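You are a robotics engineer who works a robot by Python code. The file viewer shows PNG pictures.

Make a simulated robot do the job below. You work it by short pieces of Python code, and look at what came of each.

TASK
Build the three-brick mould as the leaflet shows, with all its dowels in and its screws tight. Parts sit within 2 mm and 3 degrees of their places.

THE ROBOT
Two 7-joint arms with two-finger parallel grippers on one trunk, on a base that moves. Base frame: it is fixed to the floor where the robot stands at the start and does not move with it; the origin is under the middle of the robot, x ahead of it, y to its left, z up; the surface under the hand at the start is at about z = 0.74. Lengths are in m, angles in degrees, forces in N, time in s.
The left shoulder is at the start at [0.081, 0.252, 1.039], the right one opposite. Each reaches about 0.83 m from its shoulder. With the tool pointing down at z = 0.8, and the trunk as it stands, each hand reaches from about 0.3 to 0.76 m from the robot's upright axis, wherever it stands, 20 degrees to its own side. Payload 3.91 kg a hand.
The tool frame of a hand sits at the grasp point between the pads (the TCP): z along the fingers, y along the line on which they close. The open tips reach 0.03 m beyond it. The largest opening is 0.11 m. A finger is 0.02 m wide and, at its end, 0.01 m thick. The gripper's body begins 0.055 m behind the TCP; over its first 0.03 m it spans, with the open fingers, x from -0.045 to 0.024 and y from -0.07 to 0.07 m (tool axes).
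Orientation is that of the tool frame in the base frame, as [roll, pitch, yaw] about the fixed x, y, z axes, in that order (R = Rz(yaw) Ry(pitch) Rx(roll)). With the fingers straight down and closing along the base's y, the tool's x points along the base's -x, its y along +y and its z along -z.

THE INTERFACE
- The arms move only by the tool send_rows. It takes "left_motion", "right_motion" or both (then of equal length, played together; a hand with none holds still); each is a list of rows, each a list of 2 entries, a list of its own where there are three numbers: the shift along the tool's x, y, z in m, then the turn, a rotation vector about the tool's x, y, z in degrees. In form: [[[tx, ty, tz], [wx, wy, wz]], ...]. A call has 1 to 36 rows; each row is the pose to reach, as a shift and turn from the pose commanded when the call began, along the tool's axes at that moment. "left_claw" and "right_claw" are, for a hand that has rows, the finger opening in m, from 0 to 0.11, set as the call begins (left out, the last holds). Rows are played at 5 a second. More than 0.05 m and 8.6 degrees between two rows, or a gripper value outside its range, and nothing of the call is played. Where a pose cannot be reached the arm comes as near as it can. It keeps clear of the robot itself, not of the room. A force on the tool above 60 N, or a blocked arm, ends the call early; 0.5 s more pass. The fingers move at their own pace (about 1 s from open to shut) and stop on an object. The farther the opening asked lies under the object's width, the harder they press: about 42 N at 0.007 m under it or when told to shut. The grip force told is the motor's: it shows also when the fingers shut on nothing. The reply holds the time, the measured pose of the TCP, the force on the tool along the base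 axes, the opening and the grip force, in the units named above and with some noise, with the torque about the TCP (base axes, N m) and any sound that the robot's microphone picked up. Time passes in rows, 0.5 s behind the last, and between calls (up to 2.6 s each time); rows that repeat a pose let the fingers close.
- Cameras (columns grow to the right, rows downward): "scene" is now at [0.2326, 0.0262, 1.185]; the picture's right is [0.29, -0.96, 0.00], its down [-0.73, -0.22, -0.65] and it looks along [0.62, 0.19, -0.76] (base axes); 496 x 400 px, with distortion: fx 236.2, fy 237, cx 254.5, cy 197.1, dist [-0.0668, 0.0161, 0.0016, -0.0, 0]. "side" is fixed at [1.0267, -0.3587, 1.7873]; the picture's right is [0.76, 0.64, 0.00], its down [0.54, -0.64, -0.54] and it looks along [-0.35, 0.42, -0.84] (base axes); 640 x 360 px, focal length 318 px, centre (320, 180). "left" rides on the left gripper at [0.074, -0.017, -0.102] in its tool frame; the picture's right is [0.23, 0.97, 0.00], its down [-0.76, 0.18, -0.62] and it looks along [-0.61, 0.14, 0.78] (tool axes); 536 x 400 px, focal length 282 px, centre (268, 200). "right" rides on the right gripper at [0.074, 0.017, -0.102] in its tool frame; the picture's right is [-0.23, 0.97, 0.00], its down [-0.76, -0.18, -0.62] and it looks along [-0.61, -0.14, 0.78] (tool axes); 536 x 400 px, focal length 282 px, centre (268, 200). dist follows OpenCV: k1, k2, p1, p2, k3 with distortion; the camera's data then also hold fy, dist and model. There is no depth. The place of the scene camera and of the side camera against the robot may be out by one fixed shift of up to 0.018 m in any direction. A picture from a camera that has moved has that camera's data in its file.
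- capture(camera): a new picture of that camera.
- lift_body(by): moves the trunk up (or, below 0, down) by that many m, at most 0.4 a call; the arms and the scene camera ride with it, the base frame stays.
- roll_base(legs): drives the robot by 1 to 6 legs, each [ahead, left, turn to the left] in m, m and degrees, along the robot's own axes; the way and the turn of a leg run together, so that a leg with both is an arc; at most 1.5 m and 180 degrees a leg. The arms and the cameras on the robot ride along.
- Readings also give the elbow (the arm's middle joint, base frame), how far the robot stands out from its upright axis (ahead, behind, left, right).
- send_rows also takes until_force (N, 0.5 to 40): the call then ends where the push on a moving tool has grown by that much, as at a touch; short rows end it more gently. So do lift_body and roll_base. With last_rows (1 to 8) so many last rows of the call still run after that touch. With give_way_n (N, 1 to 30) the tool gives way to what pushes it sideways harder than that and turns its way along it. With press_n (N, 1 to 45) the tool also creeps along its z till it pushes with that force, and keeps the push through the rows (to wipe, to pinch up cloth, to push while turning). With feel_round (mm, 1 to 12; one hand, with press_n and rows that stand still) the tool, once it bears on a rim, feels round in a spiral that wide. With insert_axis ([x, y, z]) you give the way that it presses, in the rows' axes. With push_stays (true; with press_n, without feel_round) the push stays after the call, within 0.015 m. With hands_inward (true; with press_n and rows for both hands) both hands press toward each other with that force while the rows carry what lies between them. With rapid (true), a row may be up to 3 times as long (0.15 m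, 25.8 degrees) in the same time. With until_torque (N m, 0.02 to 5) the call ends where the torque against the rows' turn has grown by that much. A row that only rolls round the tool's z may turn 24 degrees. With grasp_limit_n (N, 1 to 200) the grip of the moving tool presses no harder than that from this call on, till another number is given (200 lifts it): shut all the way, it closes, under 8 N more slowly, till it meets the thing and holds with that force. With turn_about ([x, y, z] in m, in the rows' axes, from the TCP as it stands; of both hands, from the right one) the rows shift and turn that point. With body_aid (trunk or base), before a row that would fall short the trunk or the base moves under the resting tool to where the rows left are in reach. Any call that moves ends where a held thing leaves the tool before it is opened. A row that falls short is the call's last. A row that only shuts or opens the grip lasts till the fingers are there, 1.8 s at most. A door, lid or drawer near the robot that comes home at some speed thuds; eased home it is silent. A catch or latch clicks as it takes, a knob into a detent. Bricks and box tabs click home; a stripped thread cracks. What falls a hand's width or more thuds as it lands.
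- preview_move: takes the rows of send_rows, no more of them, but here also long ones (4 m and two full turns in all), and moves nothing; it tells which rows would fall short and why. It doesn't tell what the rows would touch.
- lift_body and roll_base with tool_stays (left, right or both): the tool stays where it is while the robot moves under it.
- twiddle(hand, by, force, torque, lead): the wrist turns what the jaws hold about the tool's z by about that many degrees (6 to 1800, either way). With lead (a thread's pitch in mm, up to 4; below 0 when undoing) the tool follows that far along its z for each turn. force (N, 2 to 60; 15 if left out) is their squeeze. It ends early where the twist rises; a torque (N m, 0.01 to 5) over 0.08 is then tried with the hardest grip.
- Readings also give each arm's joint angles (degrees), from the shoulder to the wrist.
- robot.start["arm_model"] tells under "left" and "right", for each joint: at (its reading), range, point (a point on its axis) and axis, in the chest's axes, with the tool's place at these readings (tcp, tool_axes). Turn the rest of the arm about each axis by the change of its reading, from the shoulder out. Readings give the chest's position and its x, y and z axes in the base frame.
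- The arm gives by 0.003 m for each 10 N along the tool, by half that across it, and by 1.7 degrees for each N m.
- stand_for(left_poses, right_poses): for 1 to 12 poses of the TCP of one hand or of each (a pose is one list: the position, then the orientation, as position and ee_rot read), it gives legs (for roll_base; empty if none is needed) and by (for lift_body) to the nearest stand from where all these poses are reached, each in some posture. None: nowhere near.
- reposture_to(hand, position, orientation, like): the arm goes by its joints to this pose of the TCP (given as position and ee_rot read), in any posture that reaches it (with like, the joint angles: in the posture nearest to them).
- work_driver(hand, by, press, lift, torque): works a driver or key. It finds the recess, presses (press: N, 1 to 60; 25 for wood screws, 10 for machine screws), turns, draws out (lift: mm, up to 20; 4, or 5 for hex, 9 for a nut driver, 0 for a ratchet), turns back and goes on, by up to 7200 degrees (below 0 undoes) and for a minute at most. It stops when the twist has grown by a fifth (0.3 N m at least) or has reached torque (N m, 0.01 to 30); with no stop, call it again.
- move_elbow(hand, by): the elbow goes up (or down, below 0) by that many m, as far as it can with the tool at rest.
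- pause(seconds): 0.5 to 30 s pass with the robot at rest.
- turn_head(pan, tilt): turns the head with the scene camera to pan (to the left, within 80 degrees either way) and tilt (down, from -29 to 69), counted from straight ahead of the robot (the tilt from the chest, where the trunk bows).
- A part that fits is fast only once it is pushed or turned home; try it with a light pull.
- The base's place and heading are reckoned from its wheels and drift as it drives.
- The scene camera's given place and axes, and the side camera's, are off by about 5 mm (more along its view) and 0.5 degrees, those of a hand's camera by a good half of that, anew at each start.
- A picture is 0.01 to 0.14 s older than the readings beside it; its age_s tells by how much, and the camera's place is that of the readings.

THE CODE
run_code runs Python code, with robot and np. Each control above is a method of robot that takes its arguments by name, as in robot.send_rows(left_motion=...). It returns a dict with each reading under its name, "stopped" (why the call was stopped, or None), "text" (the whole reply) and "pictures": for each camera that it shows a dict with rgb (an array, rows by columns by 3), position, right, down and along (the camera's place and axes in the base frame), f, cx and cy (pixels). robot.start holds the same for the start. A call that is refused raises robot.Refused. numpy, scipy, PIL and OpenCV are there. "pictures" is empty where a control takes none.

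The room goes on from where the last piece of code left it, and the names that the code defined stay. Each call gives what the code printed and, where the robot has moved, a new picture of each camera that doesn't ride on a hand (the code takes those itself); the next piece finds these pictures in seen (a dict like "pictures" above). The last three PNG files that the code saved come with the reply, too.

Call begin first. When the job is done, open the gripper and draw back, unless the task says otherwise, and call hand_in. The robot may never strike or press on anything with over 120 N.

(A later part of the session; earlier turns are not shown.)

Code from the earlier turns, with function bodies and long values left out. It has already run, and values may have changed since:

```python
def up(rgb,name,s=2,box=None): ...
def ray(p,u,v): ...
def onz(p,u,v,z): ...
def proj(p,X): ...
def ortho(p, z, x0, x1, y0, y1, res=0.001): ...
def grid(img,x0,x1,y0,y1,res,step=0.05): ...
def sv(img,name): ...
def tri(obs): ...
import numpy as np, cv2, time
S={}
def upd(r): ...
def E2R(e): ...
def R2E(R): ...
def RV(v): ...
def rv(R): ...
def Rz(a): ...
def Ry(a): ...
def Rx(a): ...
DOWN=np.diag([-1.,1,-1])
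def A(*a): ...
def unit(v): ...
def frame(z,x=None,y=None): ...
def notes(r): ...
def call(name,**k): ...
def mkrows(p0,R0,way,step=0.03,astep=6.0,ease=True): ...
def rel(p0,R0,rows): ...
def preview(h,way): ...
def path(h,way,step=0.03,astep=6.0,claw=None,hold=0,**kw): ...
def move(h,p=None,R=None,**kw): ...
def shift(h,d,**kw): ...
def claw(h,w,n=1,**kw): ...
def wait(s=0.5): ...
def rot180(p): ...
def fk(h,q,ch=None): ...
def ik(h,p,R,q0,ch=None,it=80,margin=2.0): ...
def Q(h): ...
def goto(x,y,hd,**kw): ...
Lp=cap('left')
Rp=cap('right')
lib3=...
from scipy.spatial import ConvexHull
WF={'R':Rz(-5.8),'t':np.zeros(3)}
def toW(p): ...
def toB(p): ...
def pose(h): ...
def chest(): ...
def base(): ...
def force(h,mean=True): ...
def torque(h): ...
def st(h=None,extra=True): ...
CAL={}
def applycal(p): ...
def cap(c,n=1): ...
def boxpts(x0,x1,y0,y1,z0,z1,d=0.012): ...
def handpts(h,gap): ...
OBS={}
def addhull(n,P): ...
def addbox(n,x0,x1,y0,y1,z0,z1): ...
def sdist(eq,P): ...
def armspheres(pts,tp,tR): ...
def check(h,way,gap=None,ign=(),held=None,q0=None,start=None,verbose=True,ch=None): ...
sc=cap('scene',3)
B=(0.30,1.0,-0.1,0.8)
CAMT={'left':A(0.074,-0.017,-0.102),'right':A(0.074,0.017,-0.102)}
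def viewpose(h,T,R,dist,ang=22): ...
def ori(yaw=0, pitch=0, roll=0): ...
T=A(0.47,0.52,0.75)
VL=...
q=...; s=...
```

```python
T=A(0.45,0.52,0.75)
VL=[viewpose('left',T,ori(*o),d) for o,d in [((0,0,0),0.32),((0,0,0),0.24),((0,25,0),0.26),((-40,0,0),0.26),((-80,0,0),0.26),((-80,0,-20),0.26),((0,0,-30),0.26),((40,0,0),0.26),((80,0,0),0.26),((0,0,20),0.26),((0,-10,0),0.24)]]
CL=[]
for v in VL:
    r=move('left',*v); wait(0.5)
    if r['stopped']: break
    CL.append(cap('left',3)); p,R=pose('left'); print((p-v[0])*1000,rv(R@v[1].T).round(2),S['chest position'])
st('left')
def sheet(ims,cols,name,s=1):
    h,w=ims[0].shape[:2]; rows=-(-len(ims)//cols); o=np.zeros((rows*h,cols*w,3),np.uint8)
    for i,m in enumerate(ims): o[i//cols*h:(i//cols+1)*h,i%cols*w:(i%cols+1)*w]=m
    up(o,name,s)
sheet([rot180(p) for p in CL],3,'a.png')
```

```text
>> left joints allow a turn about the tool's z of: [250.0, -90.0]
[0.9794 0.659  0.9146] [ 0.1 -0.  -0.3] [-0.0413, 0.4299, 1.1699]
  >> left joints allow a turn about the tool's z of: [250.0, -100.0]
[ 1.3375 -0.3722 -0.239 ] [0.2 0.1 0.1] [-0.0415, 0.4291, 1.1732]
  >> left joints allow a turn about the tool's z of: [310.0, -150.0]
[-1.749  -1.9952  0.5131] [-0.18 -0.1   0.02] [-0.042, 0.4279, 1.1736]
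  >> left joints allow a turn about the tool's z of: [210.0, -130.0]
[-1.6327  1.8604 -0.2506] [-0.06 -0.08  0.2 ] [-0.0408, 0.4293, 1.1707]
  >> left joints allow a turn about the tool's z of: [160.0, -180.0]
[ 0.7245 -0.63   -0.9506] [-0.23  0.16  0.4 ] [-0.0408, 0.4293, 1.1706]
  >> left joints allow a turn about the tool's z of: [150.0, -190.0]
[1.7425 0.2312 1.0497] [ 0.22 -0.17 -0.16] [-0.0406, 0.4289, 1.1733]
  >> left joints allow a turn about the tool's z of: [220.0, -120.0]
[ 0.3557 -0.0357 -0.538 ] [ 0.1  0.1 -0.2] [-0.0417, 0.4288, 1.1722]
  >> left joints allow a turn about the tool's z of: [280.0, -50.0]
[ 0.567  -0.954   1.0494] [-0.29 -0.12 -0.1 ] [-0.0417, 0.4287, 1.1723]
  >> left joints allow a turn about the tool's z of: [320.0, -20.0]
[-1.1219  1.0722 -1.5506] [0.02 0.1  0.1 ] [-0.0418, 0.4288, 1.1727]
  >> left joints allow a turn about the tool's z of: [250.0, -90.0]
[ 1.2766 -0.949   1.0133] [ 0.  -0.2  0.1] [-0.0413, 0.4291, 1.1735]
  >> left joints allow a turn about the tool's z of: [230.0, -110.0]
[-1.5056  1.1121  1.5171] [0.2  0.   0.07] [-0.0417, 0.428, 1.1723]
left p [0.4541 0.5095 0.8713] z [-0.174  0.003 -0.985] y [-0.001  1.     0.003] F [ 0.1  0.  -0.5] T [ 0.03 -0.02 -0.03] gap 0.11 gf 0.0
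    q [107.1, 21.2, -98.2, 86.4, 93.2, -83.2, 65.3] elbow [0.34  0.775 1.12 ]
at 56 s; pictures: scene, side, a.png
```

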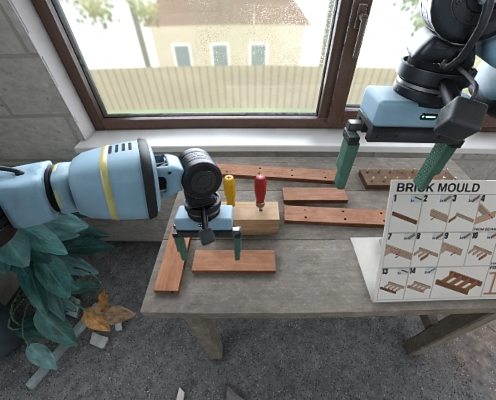

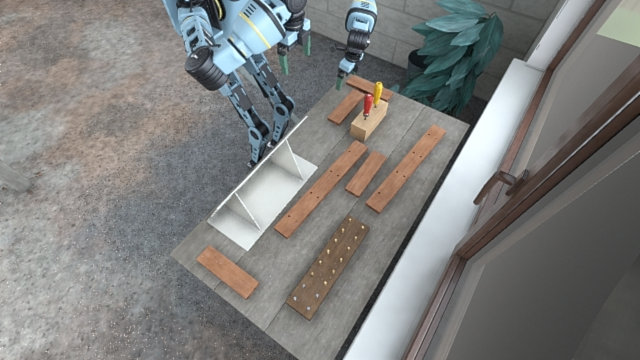

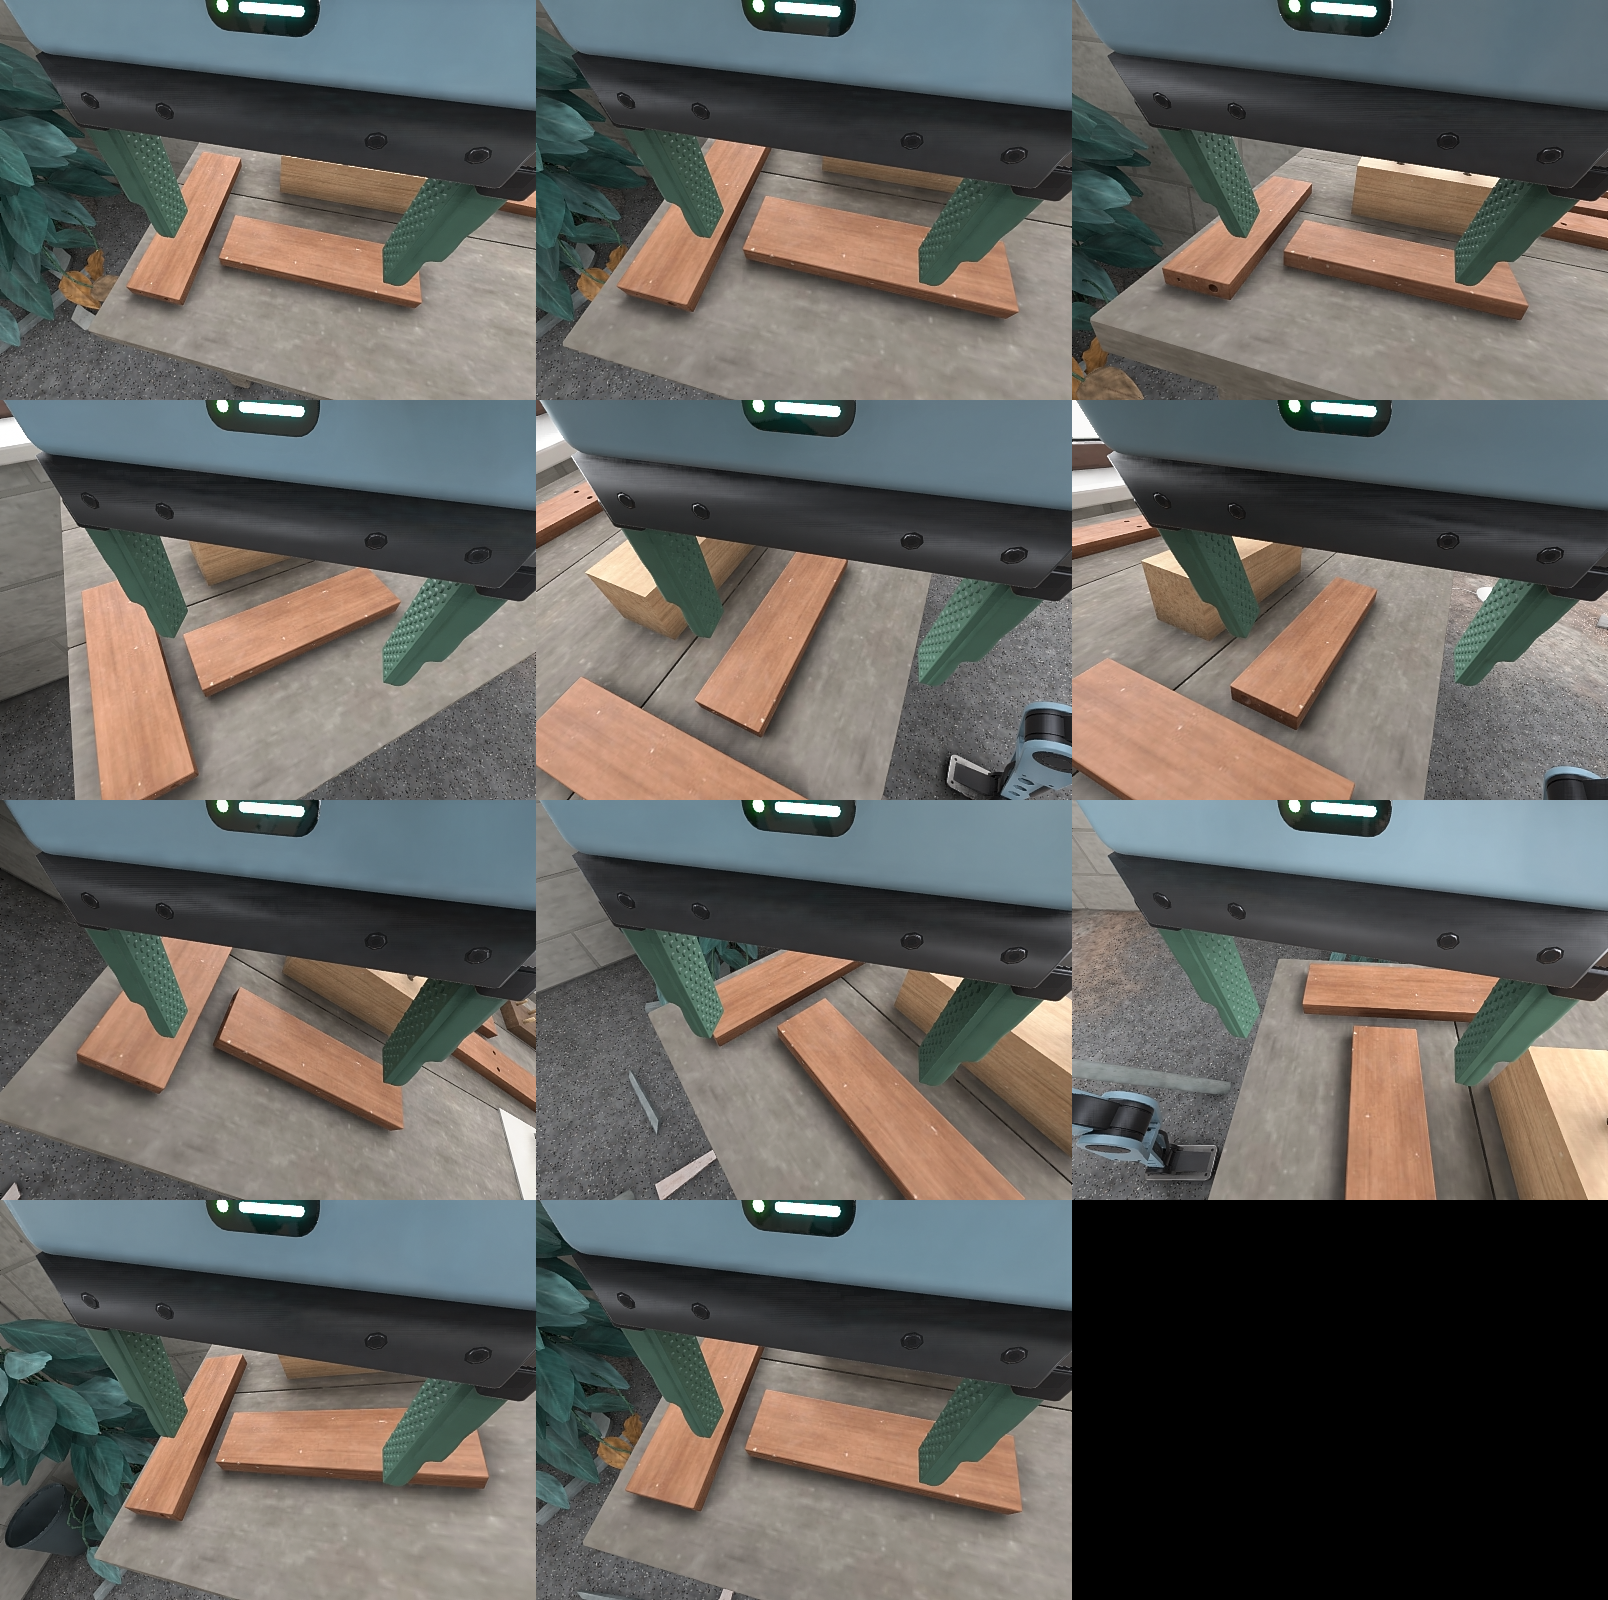

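```python
way=[(A(0.40,0.60,1.0),DOWN),(A(0.36,0.78,1.05),DOWN)]
check('left',way); path('left',way)
T=A(0.45,0.47,0.75)
VR=[(A(0.39,0.36,1.08),DOWN)]+[viewpose('right',T,ori(*o),d) for o,d in [((0,0,0),0.32),((0,0,0),0.24),((0,25,0),0.26),((40,0,0),0.26),((80,0,0),0.26),((80,0,20),0.26),((0,0,20),0.26),((-40,0,0),0.26),((-40,0,-15),0.26),((0,0,-15),0.26),((0,-10,0),0.24)]]
q=Q('right');s=pose('right')
for v in VR:
    print(v[0],end=''); _,_,q=check('right',[v],q0=q,start=s); s=v
```

```text
check left ikfail 0 q [127.  74. -90. 123. 100. -98.  50.] [('drivers/arm', 0.058), ('drivers/body', 0.076), ('pA/fing', 0.091), ('pB/fing', 0.091)]
  >> left joints allow a turn about the tool's z of: [220.0, -120.0]
[0.39 0.36 1.08]  check right ikfail 0 q [112.  23. -70. 108. -85. 109. -95.] [('leaflet/fing', 0.116), ('leaflet/body', 0.123), ('leaflet/arm', 0.145), ('drivers/fing', 0.17)]
[0.405  0.4911 0.9426]  check right ikfail 0 q [ 102.    3.  -83.   89. -102.   96.  -96.] [('leaflet/arm', 0.11), ('drivers/arm', 0.123), ('drivers/body', 0.14), ('leaflet/body', 0.148)]
[0.4347 0.4816 0.8689]  check right ikfail 0 q [  97.    3.  -87.   81. -107.   89. -103.] [('pA/fing', 0.079), ('pB/fing', 0.079), ('leaflet/arm', 0.093), ('drivers/arm', 0.093)]
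[0.3714 0.484  0.8649]  check right ikfail 0 q [  97.    4.  -99.  107. -133.   92.  -76.] [('pB/fing', 0.073), ('pA/fing', 0.074), ('table/fing', 0.093), ('leaflet/arm', 0.097)]
[0.4236 0.4661 0.8874]  check right ikfail 0 q [ 103.    6.  -93.   87. -100.   86. -139.] [('pB/fing', 0.074), ('pA/fing', 0.076), ('drivers/body', 0.086), ('block/fing', 0.088)]
[0.4323 0.4501 0.8874]  check right ikfail 2 q [ 108.   11.  -98.   91. -100.   81. -172.] [('block/fing', 0.067), ('drivers/body', 0.077), ('drivers/fing', 0.086), ('leaflet/arm', 0.091)]
[0.4323 0.4043 0.8723]  check right ikfail 5 q [ 131.   19. -132.  104.  -88.   33. -172.] [('block/fing', 0.061), ('leaflet/arm', 0.071), ('pA/fing', 0.077), ('drivers/body', 0.079)]
[0.4273 0.4362 0.8838]  check right ikfail 3 q [ 114.   19. -109.   98.  -87.   52. -104.] [('block/fing', 0.062), ('leaflet/arm', 0.065), ('pA/fing', 0.07), ('drivers/body', 0.074)]
[0.4416 0.4953 0.8874]  check right ikfail 0 q [ 117.   -3. -111.   77.  -81.   70.  -63.] [('drivers/body', 0.068), ('block/fing', 0.07), ('pA/fing', 0.075), ('drivers/arm', 0.086)]
[0.4416 0.53   0.8761]  check right ikfail 0 q [ 115.  -20. -116.   56.  -78.   84.  -67.] [('drivers/body', 0.068), ('block/fing', 0.07), ('pA/fing', 0.073), ('pB/fing', 0.073)]
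[0.4273 0.5191 0.8791]  check right ikfail 0 q [ 115.  -16. -114.   64.  -80.   84. -103.] [('drivers/body', 0.071), ('pA/fing', 0.072), ('pB/fing', 0.072), ('block/fing', 0.075)]
[0.4556 0.4816 0.8698]  check right ikfail 0 q [ 111.   -3. -108.   65.  -75.   77. -115.] [('drivers/arm', 0.045), ('drivers/body', 0.068), ('pA/fing', 0.074), ('pB/fing', 0.074)]
at 59 s; pictures: scene, side
```

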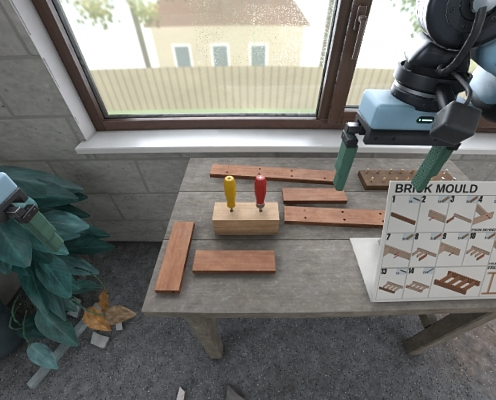

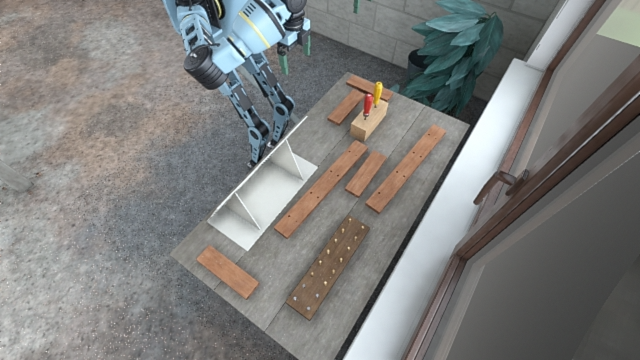

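```python
VR=[(A(0.39,0.36,1.08),DOWN)]+[viewpose('right',T,ori(*o),d) for o,d in [((0,0,0),0.32),((0,0,0),0.24),((0,25,0),0.26),((35,0,0),0.26),((62,0,0),0.26),((55,0,20),0.26),((0,0,20),0.26),((-60,0,0),0.26),((-40,0,-12),0.26),((0,0,-12),0.26),((0,-10,0),0.24)]]
CR=[]
for v in VR:
    r=move('right',*v); wait(0.5)
    if r['stopped']: break
    CR.append(cap('right',3)); p,R=pose('right'); print((p-v[0])*1000,rv(R@v[1].T).round(2),toW(S['right_elbow']))
st('right')
sheet([rot180(p) for p in CR],3,'a.png')
```

```text
>> right joints allow a turn about the tool's z of: [290.0, -70.0]
[-0.2695 -0.4441  0.2   ] [-0.1  0.2 -0.1] [0.3236 0.0625 1.2211]
  >> right joints allow a turn about the tool's z of: [270.0, -70.0]
[ 2.5384  0.0055 -0.6854] [-0.1  0.1  0. ] [0.3523 0.185  1.1499]
  >> right joints allow a turn about the tool's z of: [290.0, -70.0]
[-1.3794  0.6808  1.161 ] [-0.1 -0.3 -0. ] [0.3501 0.1902 1.1145]
  >> right joints allow a turn about the tool's z of: [280.0, -110.0]
[ 0.2583 -0.7601 -0.9869] [0.27 0.   0.23] [0.3475 0.1915 1.1241]
  >> right joints allow a turn about the tool's z of: [300.0, -30.0]
[1.1651 1.3742 1.6494] [ 0.25  0.17 -0.3 ] [0.3505 0.1796 1.1412]
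  >> right joints allow a turn about the tool's z of: [330.0, -10.0]
[-1.3097 -2.2087 -1.4506] [-0.35  0.19  0.1 ] [0.3507 0.164  1.1427]
  >> right joints allow a turn about the tool's z of: [360.0, -10.0]
[-0.2091  0.9577  0.9514] [ 0.26 -0.54  0.11] [0.3274 0.064  1.1103]
  >> right joints allow a turn about the tool's z of: [280.0, -60.0]
[ 0.9235  0.503  -1.6481] [-0.3  0.2  0.1] [0.3319 0.0815 1.1058]
  >> right joints allow a turn about the tool's z of: [220.0, -120.0]
[ 0.9721 -0.7621  0.9494] [0.07 0.27 0.  ] [0.3513 0.209  1.1275]
  >> right joints allow a turn about the tool's z of: [240.0, -100.0]
[-1.9034  0.5431 -0.9887] [ 0.11 -0.25 -0.19] [0.3317 0.2783 1.127 ]
  >> right joints allow a turn about the tool's z of: [270.0, -70.0]
[0.3159 0.5832 0.6569] [-0.1  0.2 -0.1] [0.338  0.2645 1.1316]
  >> right joints allow a turn about the tool's z of: [290.0, -50.0]
[-0.6759 -1.5122  0.3171] [ 0.1  -0.3   0.08] [0.3456 0.2094 1.1084]
right p [0.4549 0.4801 0.8701] z [-0.168  0.001 -0.986] y [-0.001  1.     0.002] F [ 0.2 -0.  -0.3] T [-0.02 -0.03 -0.01] gap 0.11 gf 0.0
    q [104.7, -0.8, -96.3, 66.4, -86.9, 84.4, -113.5] elbow [0.346 0.209 1.108]
at 84 s; pictures: scene, side, a.png
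```

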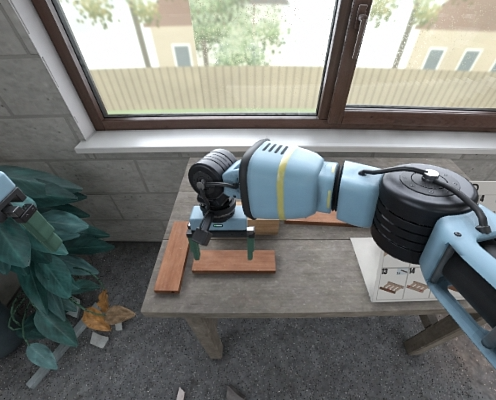

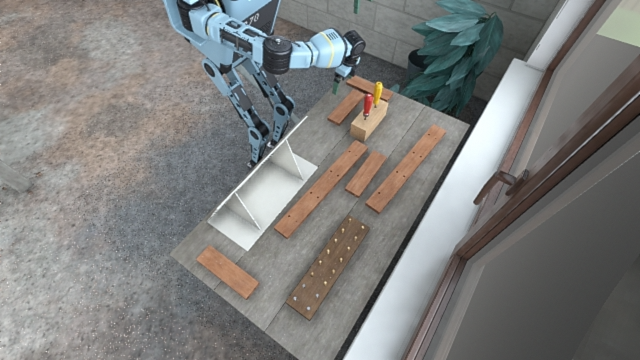

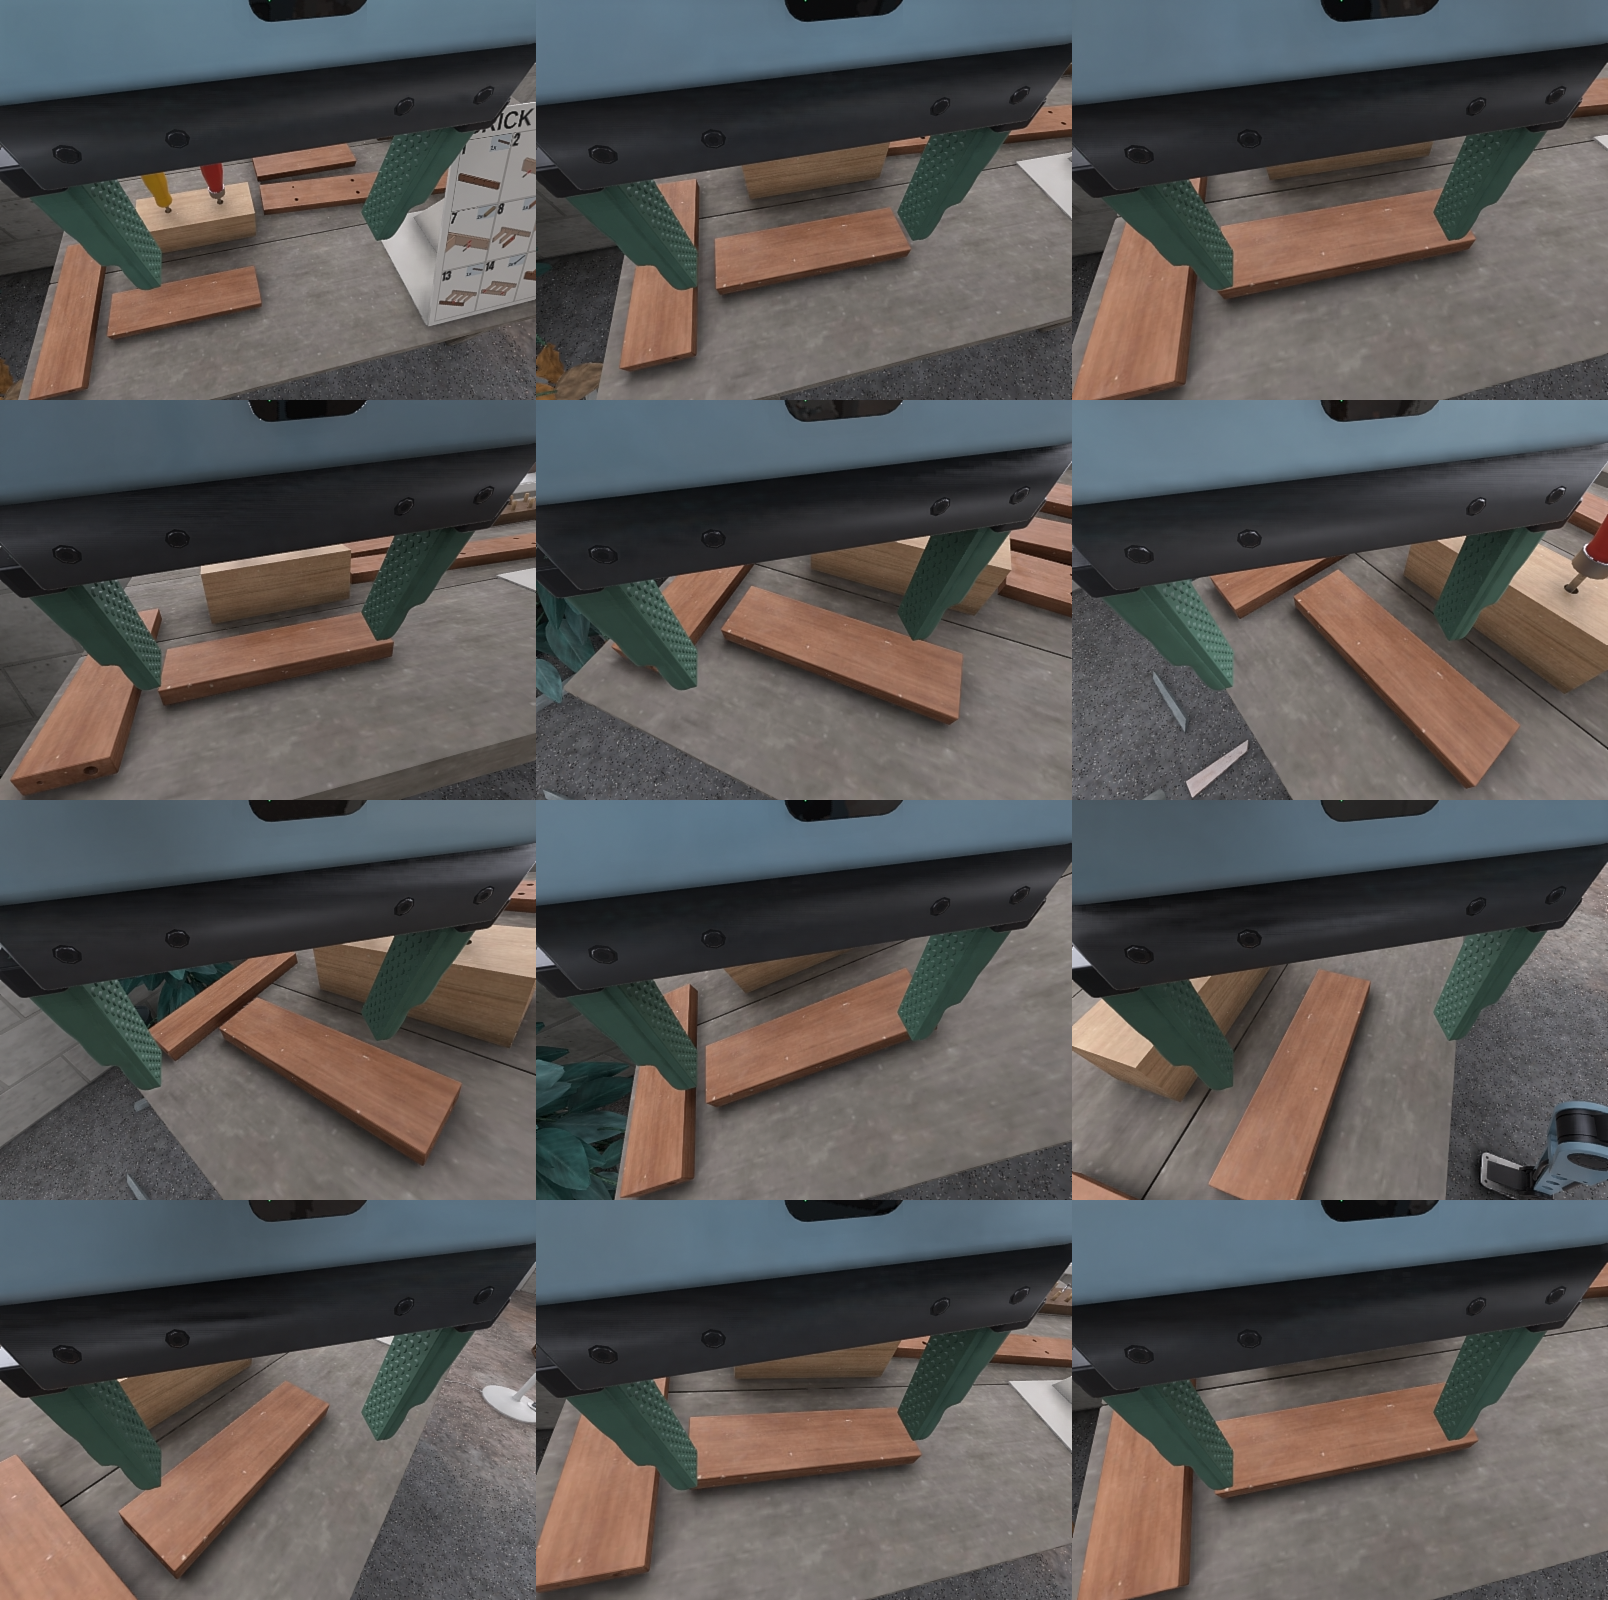

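```python
lib4 = r'''
from scipy.optimize import least_squares
from scipy import ndimage as ndi
def handmask(p):
    # True where the picture shows the room
    H,W=p['rgb'].shape[:2]; m=np.ones((H,W),np.uint8)
    if p['cam'] not in('left','right'): return m>0
    if p['cam']=='left': poly=np.array([(0,0),(536,0),(536,204),(474,204),(474,190),(78,133),(30,60),(0,15)])
    else: poly=np.array([(0,0),(536,0),(536,60),(505,125),(470,135),(66,188),(62,200),(0,200)])
    cv2.fillPoly(m,[np.array([(W-1-x,H-1-y) for x,y in poly],np.int32)],0)
    im=cv2.GaussianBlur(p['rgb'],(0,0),1).astype(float)
    g=(im[...,1]>im[...,0]*1.18+2)&(im[...,1]>im[...,2]*1.02)
    g=ndi.binary_closing(g,iterations=2)
    return ndi.binary_erosion((m>0)&~g,iterations=3,border_value=1)
def sample(img,uv):
    uv=np.asarray(uv,np.float32); sh=uv.shape[:-1]; uv=uv.reshape(-1,2)
    if img.ndim==2: return ndi.map_coordinates(img,[uv[:,1],uv[:,0]],order=1,mode='constant').reshape(sh)
    return np.stack([sample(img[...,c],uv) for c in range(img.shape[2])],-1).reshape(sh+(img.shape[2],))
def woodness(rgb):
    im=rgb.astype(np.float32); return (im[...,0]-im[...,2])/(im.sum(-1)+30)
'''
open('lib4.py','w').write(lib4); exec(lib4)
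VIEWS=CL+CR
for p in VIEWS: p['mask']=handmask(p)
B=(0.36,0.64,0.25,0.69); res=0.0005
def orth2(p,z):
    o=ortho(p,z,*B,res); m=ortho(dict(p,rgb=p['mask'].astype(np.uint8)*255),z,*B,res)>250
    w=woodness(cv2.GaussianBlur(o,(0,0),1.5))
    g=o.astype(np.float32).mean(-1); g=(cv2.GaussianBlur(g,(0,0),1.5)-cv2.GaussianBlur(g,(0,0),8))/(cv2.GaussianBlur(g,(0,0),8)+10)
    return g,m,w
def subpk(c):
    _,mx,_,(x,y)=cv2.minMaxLoc(c)
    if x in(0,c.shape[1]-1) or y in(0,c.shape[0]-1): return None
    f=lambda a,b,cc:0.5*(a-cc)/(a-2*b+cc)
    return mx,x+f(c[y,x-1],c[y,x],c[y,x+1]),y+f(c[y-1,x],c[y,x],c[y+1,x])
def matchall(zs,sr):
    obs=[];pts=[];hw=24
    for k,z in enumerate(zs):
        O=[orth2(p,z) for p in VIEWS]
        ok=[ndi.minimum_filter(m&((w<0.07) if k==0 else (w>0.12)),2*hw+5) for g,m,w in O]
        H,W=ok[0].shape
        for r in range(hw+sr+1,H-hw-sr-1,30 if k==0 else 20):
            for c in range(hw+sr+1,W-hw-sr-1,30 if k==0 else 20):
                X=A(B[1]-r*res,B[3]-c*res,z)
                if k==0 and X[0]>0.545: continue
                vs=[i for i in range(len(VIEWS)) if ok[i][r,c]]
                if len(vs)<5: continue
                ref=min(vs,key=lambda i:np.linalg.norm(VIEWS[i]['position']-X)**2/(VIEWS[i]['position'][2]-z))
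                t=O[ref][0][r-hw:r+hw+1,c-hw:c+hw+1]; oo=[]
                for i in vs:
                    s=subpk(cv2.matchTemplate(O[i][0][r-hw-sr:r+hw+sr+1,c-hw-sr:c+hw+sr+1],t,cv2.TM_CCOEFF_NORMED))
                    if s is None or s[0]<0.7: continue
                    Xi=X-A((s[2]-sr)*res,(s[1]-sr)*res,0); oo.append((len(pts),i,*proj(VIEWS[i],Xi)[0]))
                if len(oo)>=5: obs+=oo; pts.append((X[0],X[1],k))
    return np.array(obs),np.array(pts)
def solvecal(obs,pts,x0):
    pi=obs[:,0].astype(int);vi=obs[:,1].astype(int);kk=pts[pi,2].astype(int)
    def resid(x):
        CAL['left']=x[:6];CAL['right']=x[6:12]
        for p in VIEWS: applycal(p)
        O=np.array([p['position'] for p in VIEWS])[vi];C=np.array([p['C'] for p in VIEWS])[vi]
        d=np.einsum('nij,nj->ni',C,np.c_[(obs[:,2]-268+x[14])/281.7,(obs[:,3]-200+x[14])/281.7,np.ones(len(obs))])
        X=(O+d*((x[12:14][kk]-O[:,2])/d[:,2])[:,None])[:,:2]
        M=np.stack([np.bincount(pi,X[:,j])/np.bincount(pi) for j in(0,1)],1)
        return np.r_[((X-M[pi])*1000).ravel(),x[14]*100]
    s=least_squares(resid,x0,loss='soft_l1',f_scale=0.3,x_scale=[.001]*3+[.1]*3+[.001]*3+[.1]*3+[.001,.001,1]); r=resid(s.x)[:-1].reshape(-1,2)
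    return s.x,r,vi
x=np.r_[np.zeros(12),0.74,0.757,0]
for it,sr in enumerate((16,8,6)):
    obs,pts=matchall(x[12:14],sr); x,r,vi=solvecal(obs,pts,x)
    print(len(pts),len(obs),(pts[:,2]==1).sum(),'med',np.median(np.abs(r)),x)
for i in range(len(VIEWS)): print(i,(vi==i).sum(),np.median(r[vi==i],0).round(2))
```

```text
234 3007 125 med 0.38469399512253144 [ 0.0027 -0.0001 -0.0018 -0.0252  0.6328 -0.2722  0.0001 -0.0004  0.0029 -0.2462  0.4019 -0.4694  0.7399  0.7576  0.0016]
244 3468 118 med 0.3822593643938721 [ 0.0027  0.0002 -0.002   0.0169  0.66   -0.2713  0.0001 -0.0004  0.0028 -0.2553  0.3994 -0.4651  0.7399  0.7576  0.0017]
242 3382 114 med 0.3721803211529928 [ 0.0026  0.0003 -0.002   0.0497  0.6805 -0.2473  0.0001 -0.0004  0.0027 -0.257   0.3912 -0.4578  0.7399  0.7576  0.0016]
0 112 [-2.15  0.21]
1 121 [-0.74 -0.48]
2 121 [0.01 0.43]
3 137 [0.54 0.02]
4 111 [0.5 1.2]
5 182 [-0.39 -0.69]
6 149 [-0.03 -0.11]
7 115 [-0.7  -0.13]
8 120 [0.85 0.32]
9 144 [ 0.74 -0.62]
10 117 [0.04 0.32]
11 221 [-0.06  0.11]
12 180 [-1.03 -0.82]
13 164 [-0.31  1.35]
14 180 [-0.24  0.62]
15 150 [0.24 0.11]
16 120 [ 0.53 -0.08]
17 160 [-0.13 -0.04]
18 164 [ 1.52 -0.12]
19 130 [ 0.32 -0.14]
20 135 [ 0.27 -0.56]
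21 174 [ 0.27 -0.08]
22 175 [-0.42 -0.57]
at 84 s; pictures: none, as the robot has not moved
```

```python
from scipy.sparse import lil_matrix
pi=obs[:,0].astype(int);vi=obs[:,1].astype(int);kk=pts[pi,2].astype(int);nv=len(VIEWS)
good=np.linalg.norm(r-np.array([np.median(r[vi==i],0) for i in range(nv)])[vi],axis=1)<1.5
ob=obs[good];pi=pi[good];vi=vi[good];kk=kk[good]
def resid2(y,full=False):
    x=y[:14];D=y[14:].reshape(nv,6)
    CAL['left']=x[:6];CAL['right']=x[6:12]
    O=[];C=[]
    for p,d in zip(VIEWS,D):
        applycal(p); c=p['tcp'][0]; Rr=RV(d[3:]); O.append(c+Rr@(p['position']-c)+d[:3]/1000); C.append(Rr@p['C'])
    O=np.array(O)[vi];C=np.array(C)[vi]
    d=np.einsum('nij,nj->ni',C,np.c_[(ob[:,2]-268)/281.7,(ob[:,3]-200)/281.7,np.ones(len(ob))])
    X=(O+d*((x[12:14][kk]-O[:,2])/d[:,2])[:,None])[:,:2]
    M=np.stack([np.bincount(pi,X[:,j])/np.maximum(1,np.bincount(pi)) for j in(0,1)],1)
    e=((X-M[pi])*1000).ravel(); e=np.sign(e)*np.sqrt(2*(np.sqrt(1+(e/0.2)**2)-1))*0.2
    return np.r_[e/0.4,(D[:,:3]/0.6).ravel(),(D[:,3:]/0.15).ravel()]
s=least_squares(resid2,np.r_[x[:14],np.zeros(nv*6)],x_scale='jac')
y=s.x; print(y[:14]); print('med',np.median(np.abs(resid2(y)[:2*len(ob)]))*0.4)
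print(y[14:].reshape(nv,6).round(2))
cov=np.linalg.inv(s.jac.T@s.jac); print('sd',np.sqrt(np.diag(cov))[:14])
```

```text
[ 0.0042 -0.0004 -0.0025 -0.178   0.2745  0.065   0.0001 -0.0001  0.0021 -0.1681  0.3245 -0.1317  0.7396  0.7576]
med 0.03290580108590751
[[ 1.12 -0.16  0.57  0.05 -0.12  0.01]
 [ 0.99  0.47 -0.78  0.01 -0.04 -0.01]
 [ 0.11 -0.39 -0.13  0.    0.04 -0.06]
 [-0.66  0.16  0.11  0.07  0.04  0.03]
 [-0.82  0.24  1.65 -0.03  0.03  0.01]
 [ 0.53  0.13 -1.    0.11 -0.03  0.02]
 [ 0.2   0.03 -0.83 -0.06 -0.02 -0.05]
 [ 0.52 -0.23  0.59  0.03 -0.05  0.02]
 [-0.43 -0.93  0.72  0.07  0.03 -0.03]
 [-0.58  0.46  0.13  0.04  0.11  0.08]
 [ 0.12 -0.11 -1.09 -0.08 -0.05  0.06]
 [ 0.   -0.06 -0.7  -0.08  0.01  0.03]
 [ 0.58  0.68  0.49  0.06 -0.11  0.04]
 [ 0.1  -1.22  0.25 -0.   -0.09 -0.05]
 [-0.03 -0.55  0.49 -0.03  0.05  0.03]
 [-0.46  0.28  0.73 -0.11 -0.01 -0.03]
 [-0.61  0.09  0.53  0.07  0.03 -0.03]
 [ 0.39  0.38 -0.35  0.08 -0.   -0.04]
 [-1.05  0.06 -0.26  0.04  0.11  0.06]
 [-0.54  0.07 -0.1  -0.01 -0.    0.05]
 [-0.13 -0.05 -0.46  0.06  0.04  0.03]
 [ 0.13  0.03 -0.5  -0.03  0.03 -0.07]
 [ 0.51  0.64 -0.06 -0.   -0.01 -0.02]]
sd [0.0004 0.0005 0.0008 0.0567 0.0953 0.0988 0.0004 0.0005 0.0008 0.0568 0.0947 0.0985 0.0006 0.0006]
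at 84 s; pictures: none, as the robot has not moved
```

```python
CAL['left']=y[:6].copy();CAL['right']=y[6:12].copy(); ZT=0.7396
for p,d in zip(VIEWS,y[14:].reshape(nv,6)):
    applycal(p); c=p['tcp'][0]; Rr=RV(d[3:]); p['position']=c+Rr@(p['position']-c)+d[:3]/1000; p['C']=Rr@p['C']; p['right'],p['down'],p['along']=p['C'].T
lib5 = r'''
MB=(0.30,1.02,-0.48,0.76); MRES=0.0005
MH,MW=int(round((MB[1]-MB[0])/MRES)),int(round((MB[3]-MB[2])/MRES))
def setcam(p,o,C):
    p['position']=o;p['C']=C;p['right'],p['down'],p['along']=C.T; return p
def tabview(p,far=0.40):
    o=p['position']; r0=max(0,int((MB[1]-o[0]-far)/MRES)); r1=min(MH,int((MB[1]-o[0]+far)/MRES)); c0=max(0,int((MB[3]-o[1]-far)/MRES)); c1=min(MW,int((MB[3]-o[1]+far)/MRES))
    X,Y=np.meshgrid(MB[1]-np.arange(r0,r1)*MRES,MB[3]-np.arange(c0,c1)*MRES,indexing='ij')
    P=np.stack([X.ravel(),Y.ravel(),np.full(X.size,ZT)],1); uv=proj(p,P).astype(np.float32); dep=(P-o)@p['along']; uv[dep<0.02]=-100; uv=uv.reshape(X.shape+(2,))
    im=cv2.GaussianBlur(p['rgb'],(0,0),1.0); w=woodness(im); gr=im.astype(np.float32).mean(-1)
    m=handmask(p)&(w<0.075)&(w>-0.035)
    if m.sum()>500:
        med=np.median(gr[m]); m&=(gr<med*1.45)
    m=ndi.binary_erosion(m,iterations=2)
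    g=cv2.remap(p['rgb'].astype(np.float32).mean(-1),uv[...,0],uv[...,1],cv2.INTER_CUBIC)
    m=cv2.remap(m.astype(np.uint8),uv[...,0],uv[...,1],cv2.INTER_NEAREST)>0
    m&=(X>TAB[0]+0.004)&(X<TAB[1]-0.004)&(Y>TAB[2]+0.004)&(Y<TAB[3]-0.004)
    # leaflet hides what lies behind it
    if 'leaflet' in OBS:
        sub=P.reshape(X.shape+(3,))[::8,::8].reshape(-1,3); eq=OBS['leaflet']; d=sub-o
        den=d@eq[:,:3].T; num=-(eq[:,:3]@o+eq[:,3]); t=num/np.where(np.abs(den)<1e-9,1e-9,den)
        tin=np.where(den<0,t,-9).max(1); tout=np.where(den>0,t,9).min(1)
        occ=((tin<tout)&(tin<1.001)&(tout>0)).reshape(X[::8,::8].shape)
        m&=~(np.kron(occ,np.ones((8,8),bool))[:m.shape[0],:m.shape[1]])
    mf=m.astype(np.float32); lo=cv2.GaussianBlur(g*mf,(0,0),8)/(cv2.GaussianBlur(mf,(0,0),8)+1e-4)
    hp=np.clip((cv2.GaussianBlur(g,(0,0),1.5)-lo)/(lo+10),-0.12,0.12)*mf
    dist=np.sqrt((X-o[0])**2+(Y-o[1])**2+(o[2]-ZT)**2); q=(o[2]-ZT)/dist**2
    return (r0,r1,c0,c1),hp,m,q
def mapadd(p):
    (r0,r1,c0,c1),hp,m,q=tabview(p); w=(q/4)**4*m*(q>1.2)
    MAP[0][r0:r1,c0:c1]+=hp*w; MAP[1][r0:r1,c0:c1]+=w
def subpk(c):
    _,mx,_,(x,y)=cv2.minMaxLoc(c)
    if x in(0,c.shape[1]-1) or y in(0,c.shape[0]-1): return None
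    f=lambda a,b,cc:0.5*(a-cc)/(a-2*b+cc-1e-12)
    return mx,x+f(c[y,x-1],c[y,x],c[y,x+1]),y+f(c[y-1,x],c[y,x],c[y+1,x])
def mapmatch(p,sr,hw=24,stepp=28,thr=0.62):
    (r0,r1,c0,c1),hp,m,q=tabview(p); Wt=MAP[1][r0:r1,c0:c1]; M=(MAP[0][r0:r1,c0:c1]/(Wt+1e-9)).astype(np.float32)
    k=(2*hw+1,)*2; ok=(cv2.blur(m.astype(np.float32),k)>0.97)&(q>1.2)&(cv2.blur((Wt>0).astype(np.float32),k)>0.9); out=[]
    hp=hp.astype(np.float32)
    for r in range(hw+sr,M.shape[0]-hw-sr,stepp):
        for c in range(hw+sr,M.shape[1]-hw-sr,stepp):
            if not ok[r,c]: continue
            s=subpk(cv2.matchTemplate(M[r-hw-sr:r+hw+sr+1,c-hw-sr:c+hw+sr+1],hp[r-hw:r+hw+1,c-hw:c+hw+1],cv2.TM_CCOEFF_NORMED))
            if s is None or s[0]<thr: continue
            X=A(MB[1]-(r+r0)*MRES,MB[3]-(c+c0)*MRES,ZT); out.append(np.r_[X,X-A((s[2]-sr)*MRES,(s[1]-sr)*MRES,0)])
    return np.array(out)
def loc(p,big=False,quiet=False):
    # refine the camera pose of picture p against the table map; returns (R,t): true = R@read+t
    o0,C0=p['position'].copy(),p['C'].copy(); c=p['tcp'][0] if 'tcp' in p else o0
    x=np.zeros(6); n=0
    for sr in ((70,10,5) if big else (10,5)):
        mt=mapmatch(p,sr)
        if len(mt)<5: 
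            if not quiet: print('  loc: too few matches',len(mt))
            setcam(p,o0,C0); return None
        if sr>20:
            Mx,inl=cv2.estimateAffinePartial2D(mt[:,:2]*1000,mt[:,3:5]*1000,ransacReprojThreshold=1.5); mt=mt[inl.ravel()>0]
        dc=(mt[:,:3]-p['position'])@p['C']
        def f(x):
            Rr=RV(x[3:]); o=c+Rr@(o0-c)+x[:3]/1000; d=dc@(Rr@C0).T; X=o+d*((ZT-o[2])/d[:,2])[:,None]
            e=((X-mt[:,3:])[:,:2]*1000).ravel(); e=np.sign(e)*np.sqrt(np.log1p((e/0.25)**2))*0.25
            return np.r_[e/0.25,x[:3]/(A(30,30,1.0) if big else A(2,2,1.0)),x[3:]/(A(.08,.08,3) if big else A(.08,.08,.15))]
        if sr>20 or n==0:
            dd=np.median(mt[:,3:]-mt[:,:3],0)*1000; x[:2]+=dd[:2]
            if sr>20:
                a=np.degrees(np.arctan2(Mx[1,0],Mx[0,0])); x[5]=a; x[:2]=(Mx[:,:2]@(c[:2]*1000)+Mx[:,2])-c[:2]*1000
        s=least_squares(f,x); x=s.x; n=len(mt); Rr=RV(x[3:]); setcam(p,c+Rr@(o0-c)+x[:3]/1000,Rr@C0)
    e=np.abs(f(x)[:2*n])*0.25; p['locn']=int((e.reshape(-1,2).max(1)<0.3).sum()); p['locx']=x
    if 'tcp' in p: p['tcpt']=(c+x[:3]/1000,Rr@p['tcp'][1])
    if not quiet: print('  loc',p['cam'],'n',n,'inl',p['locn'],'med %.2f'%np.median(e),'d',x.round(2))
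    return Rr,c+x[:3]/1000-Rr@c
def showmap(name):
    M=MAP[0]/(MAP[1]+1e-9); im=np.clip(128+M*1500,0,255).astype(np.uint8); im[MAP[1]==0]=0
    up(grid(np.dstack([im]*3),*MB,MRES,0.1),name,0.6)
'''
open('lib5.py','w').write(lib5); exec(lib5)
TAB=[0.355,0.98,-0.437,0.70]
MAP=[np.zeros((MH,MW),np.float32),np.zeros((MH,MW),np.float32)]
t=time.time()
for p in VIEWS: mapadd(p)
print(time.time()-t)
showmap('a.png')
def raw(h,rows,**k): return call('send_rows',**{h+'_motion':rows},**k)
move('right',A(0.44,0.36,0.87),DOWN)
prev=None
for d in [(0,0,0),(0,0,0),(.001,0,0),(.001,0,0),(0,.001,0),(0,-.003,0),(0,0,.02),(0,0,-.02),(.02,0,0),(-.02,0,0),(0,0,0)]:
    raw('right',[[list(d),[0,0,0]]]*2); p=cap('right',2); loc(p,quiet=True)
    cur=(p['tcp'][0]*1000,p['tcpt'][0]*1000)
    if prev: print('cmd',(DOWN@A(*d))*1000,'read',(cur[0]-prev[0]).round(2),'true',(cur[1]-prev[1]).round(2),'off',p['locx'].round(2),p['locn'])
    prev=cur
```

```text
5.91359543800354
  >> right joints allow a turn about the tool's z of: [280.0, -60.0]
  >> right joints allow a turn about the tool's z of: [280.0, -60.0]
  >> right joints allow a turn about the tool's z of: [280.0, -60.0]
cmd [0. 0. 0.] read [0.01 0.1  0.  ] true [-0.03  0.15 -0.03] off [ 0.95  0.65  0.8  -0.08 -0.06 -0.04] 178
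  >> right joints allow a turn about the tool's z of: [280.0, -60.0]
cmd [-1.  0.  0.] read [-1.07 -0.6   0.  ] true [-1.71 -1.18 -0.9 ] off [ 0.31  0.07 -0.09 -0.09  0.05 -0.05] 182
  >> right joints allow a turn about the tool's z of: [280.0, -60.0]
cmd [-1.  0.  0.] read [-1.38  1.25  0.3 ] true [-1.44 -0.17  0.37] off [ 0.25 -1.35 -0.02 -0.13 -0.09  0.02] 187
  >> right joints allow a turn about the tool's z of: [280.0, -60.0]
cmd [0. 1. 0.] read [-0.41 -1.06 -0.6 ] true [-0.35  0.87 -0.88] off [ 0.31  0.58 -0.3   0.01 -0.01 -0.14] 185
  >> right joints allow a turn about the tool's z of: [280.0, -60.0]
cmd [ 0. -3.  0.] read [-0.03 -1.3   0.4 ] true [-0.37 -1.33  0.85] off [-0.03  0.55  0.15 -0.06 -0.01  0.02] 191
  >> right joints allow a turn about the tool's z of: [280.0, -60.0]
cmd [  0.   0. -20.] read [  0.8   -0.99 -20.3 ] true [  1.13  -1.66 -20.14] off [ 0.29 -0.12  0.32 -0.03  0.   -0.03] 167
  >> right joints allow a turn about the tool's z of: [280.0, -60.0]
cmd [ 0.  0. 20.] read [-0.82  0.79 20.2 ] true [-1.23  0.78 20.15] off [-0.11 -0.12  0.27 -0.1   0.04 -0.06] 189
  >> right joints allow a turn about the tool's z of: [290.0, -70.0]
cmd [-20.   0.   0.] read [-19.15   0.44  -0.8 ] true [-18.62   0.64  -1.47] off [ 0.42  0.08 -0.4  -0.03 -0.03  0.02] 185
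  >> right joints allow a turn about the tool's z of: [280.0, -60.0]
cmd [20.  0.  0.] read [20.76 -0.5  -0.7 ] true [19.5   0.1  -0.31] off [-0.84  0.68 -0.01 -0.12 -0.    0.06] 187
  >> right joints allow a turn about the tool's z of: [280.0, -60.0]
cmd [0. 0. 0.] read [-0.33 -0.27  0.2 ] true [-0.44 -0.38  0.31] off [-0.94  0.57  0.1  -0.1  -0.01  0.06] 191
at 91 s; pictures: scene, side, a.png
```

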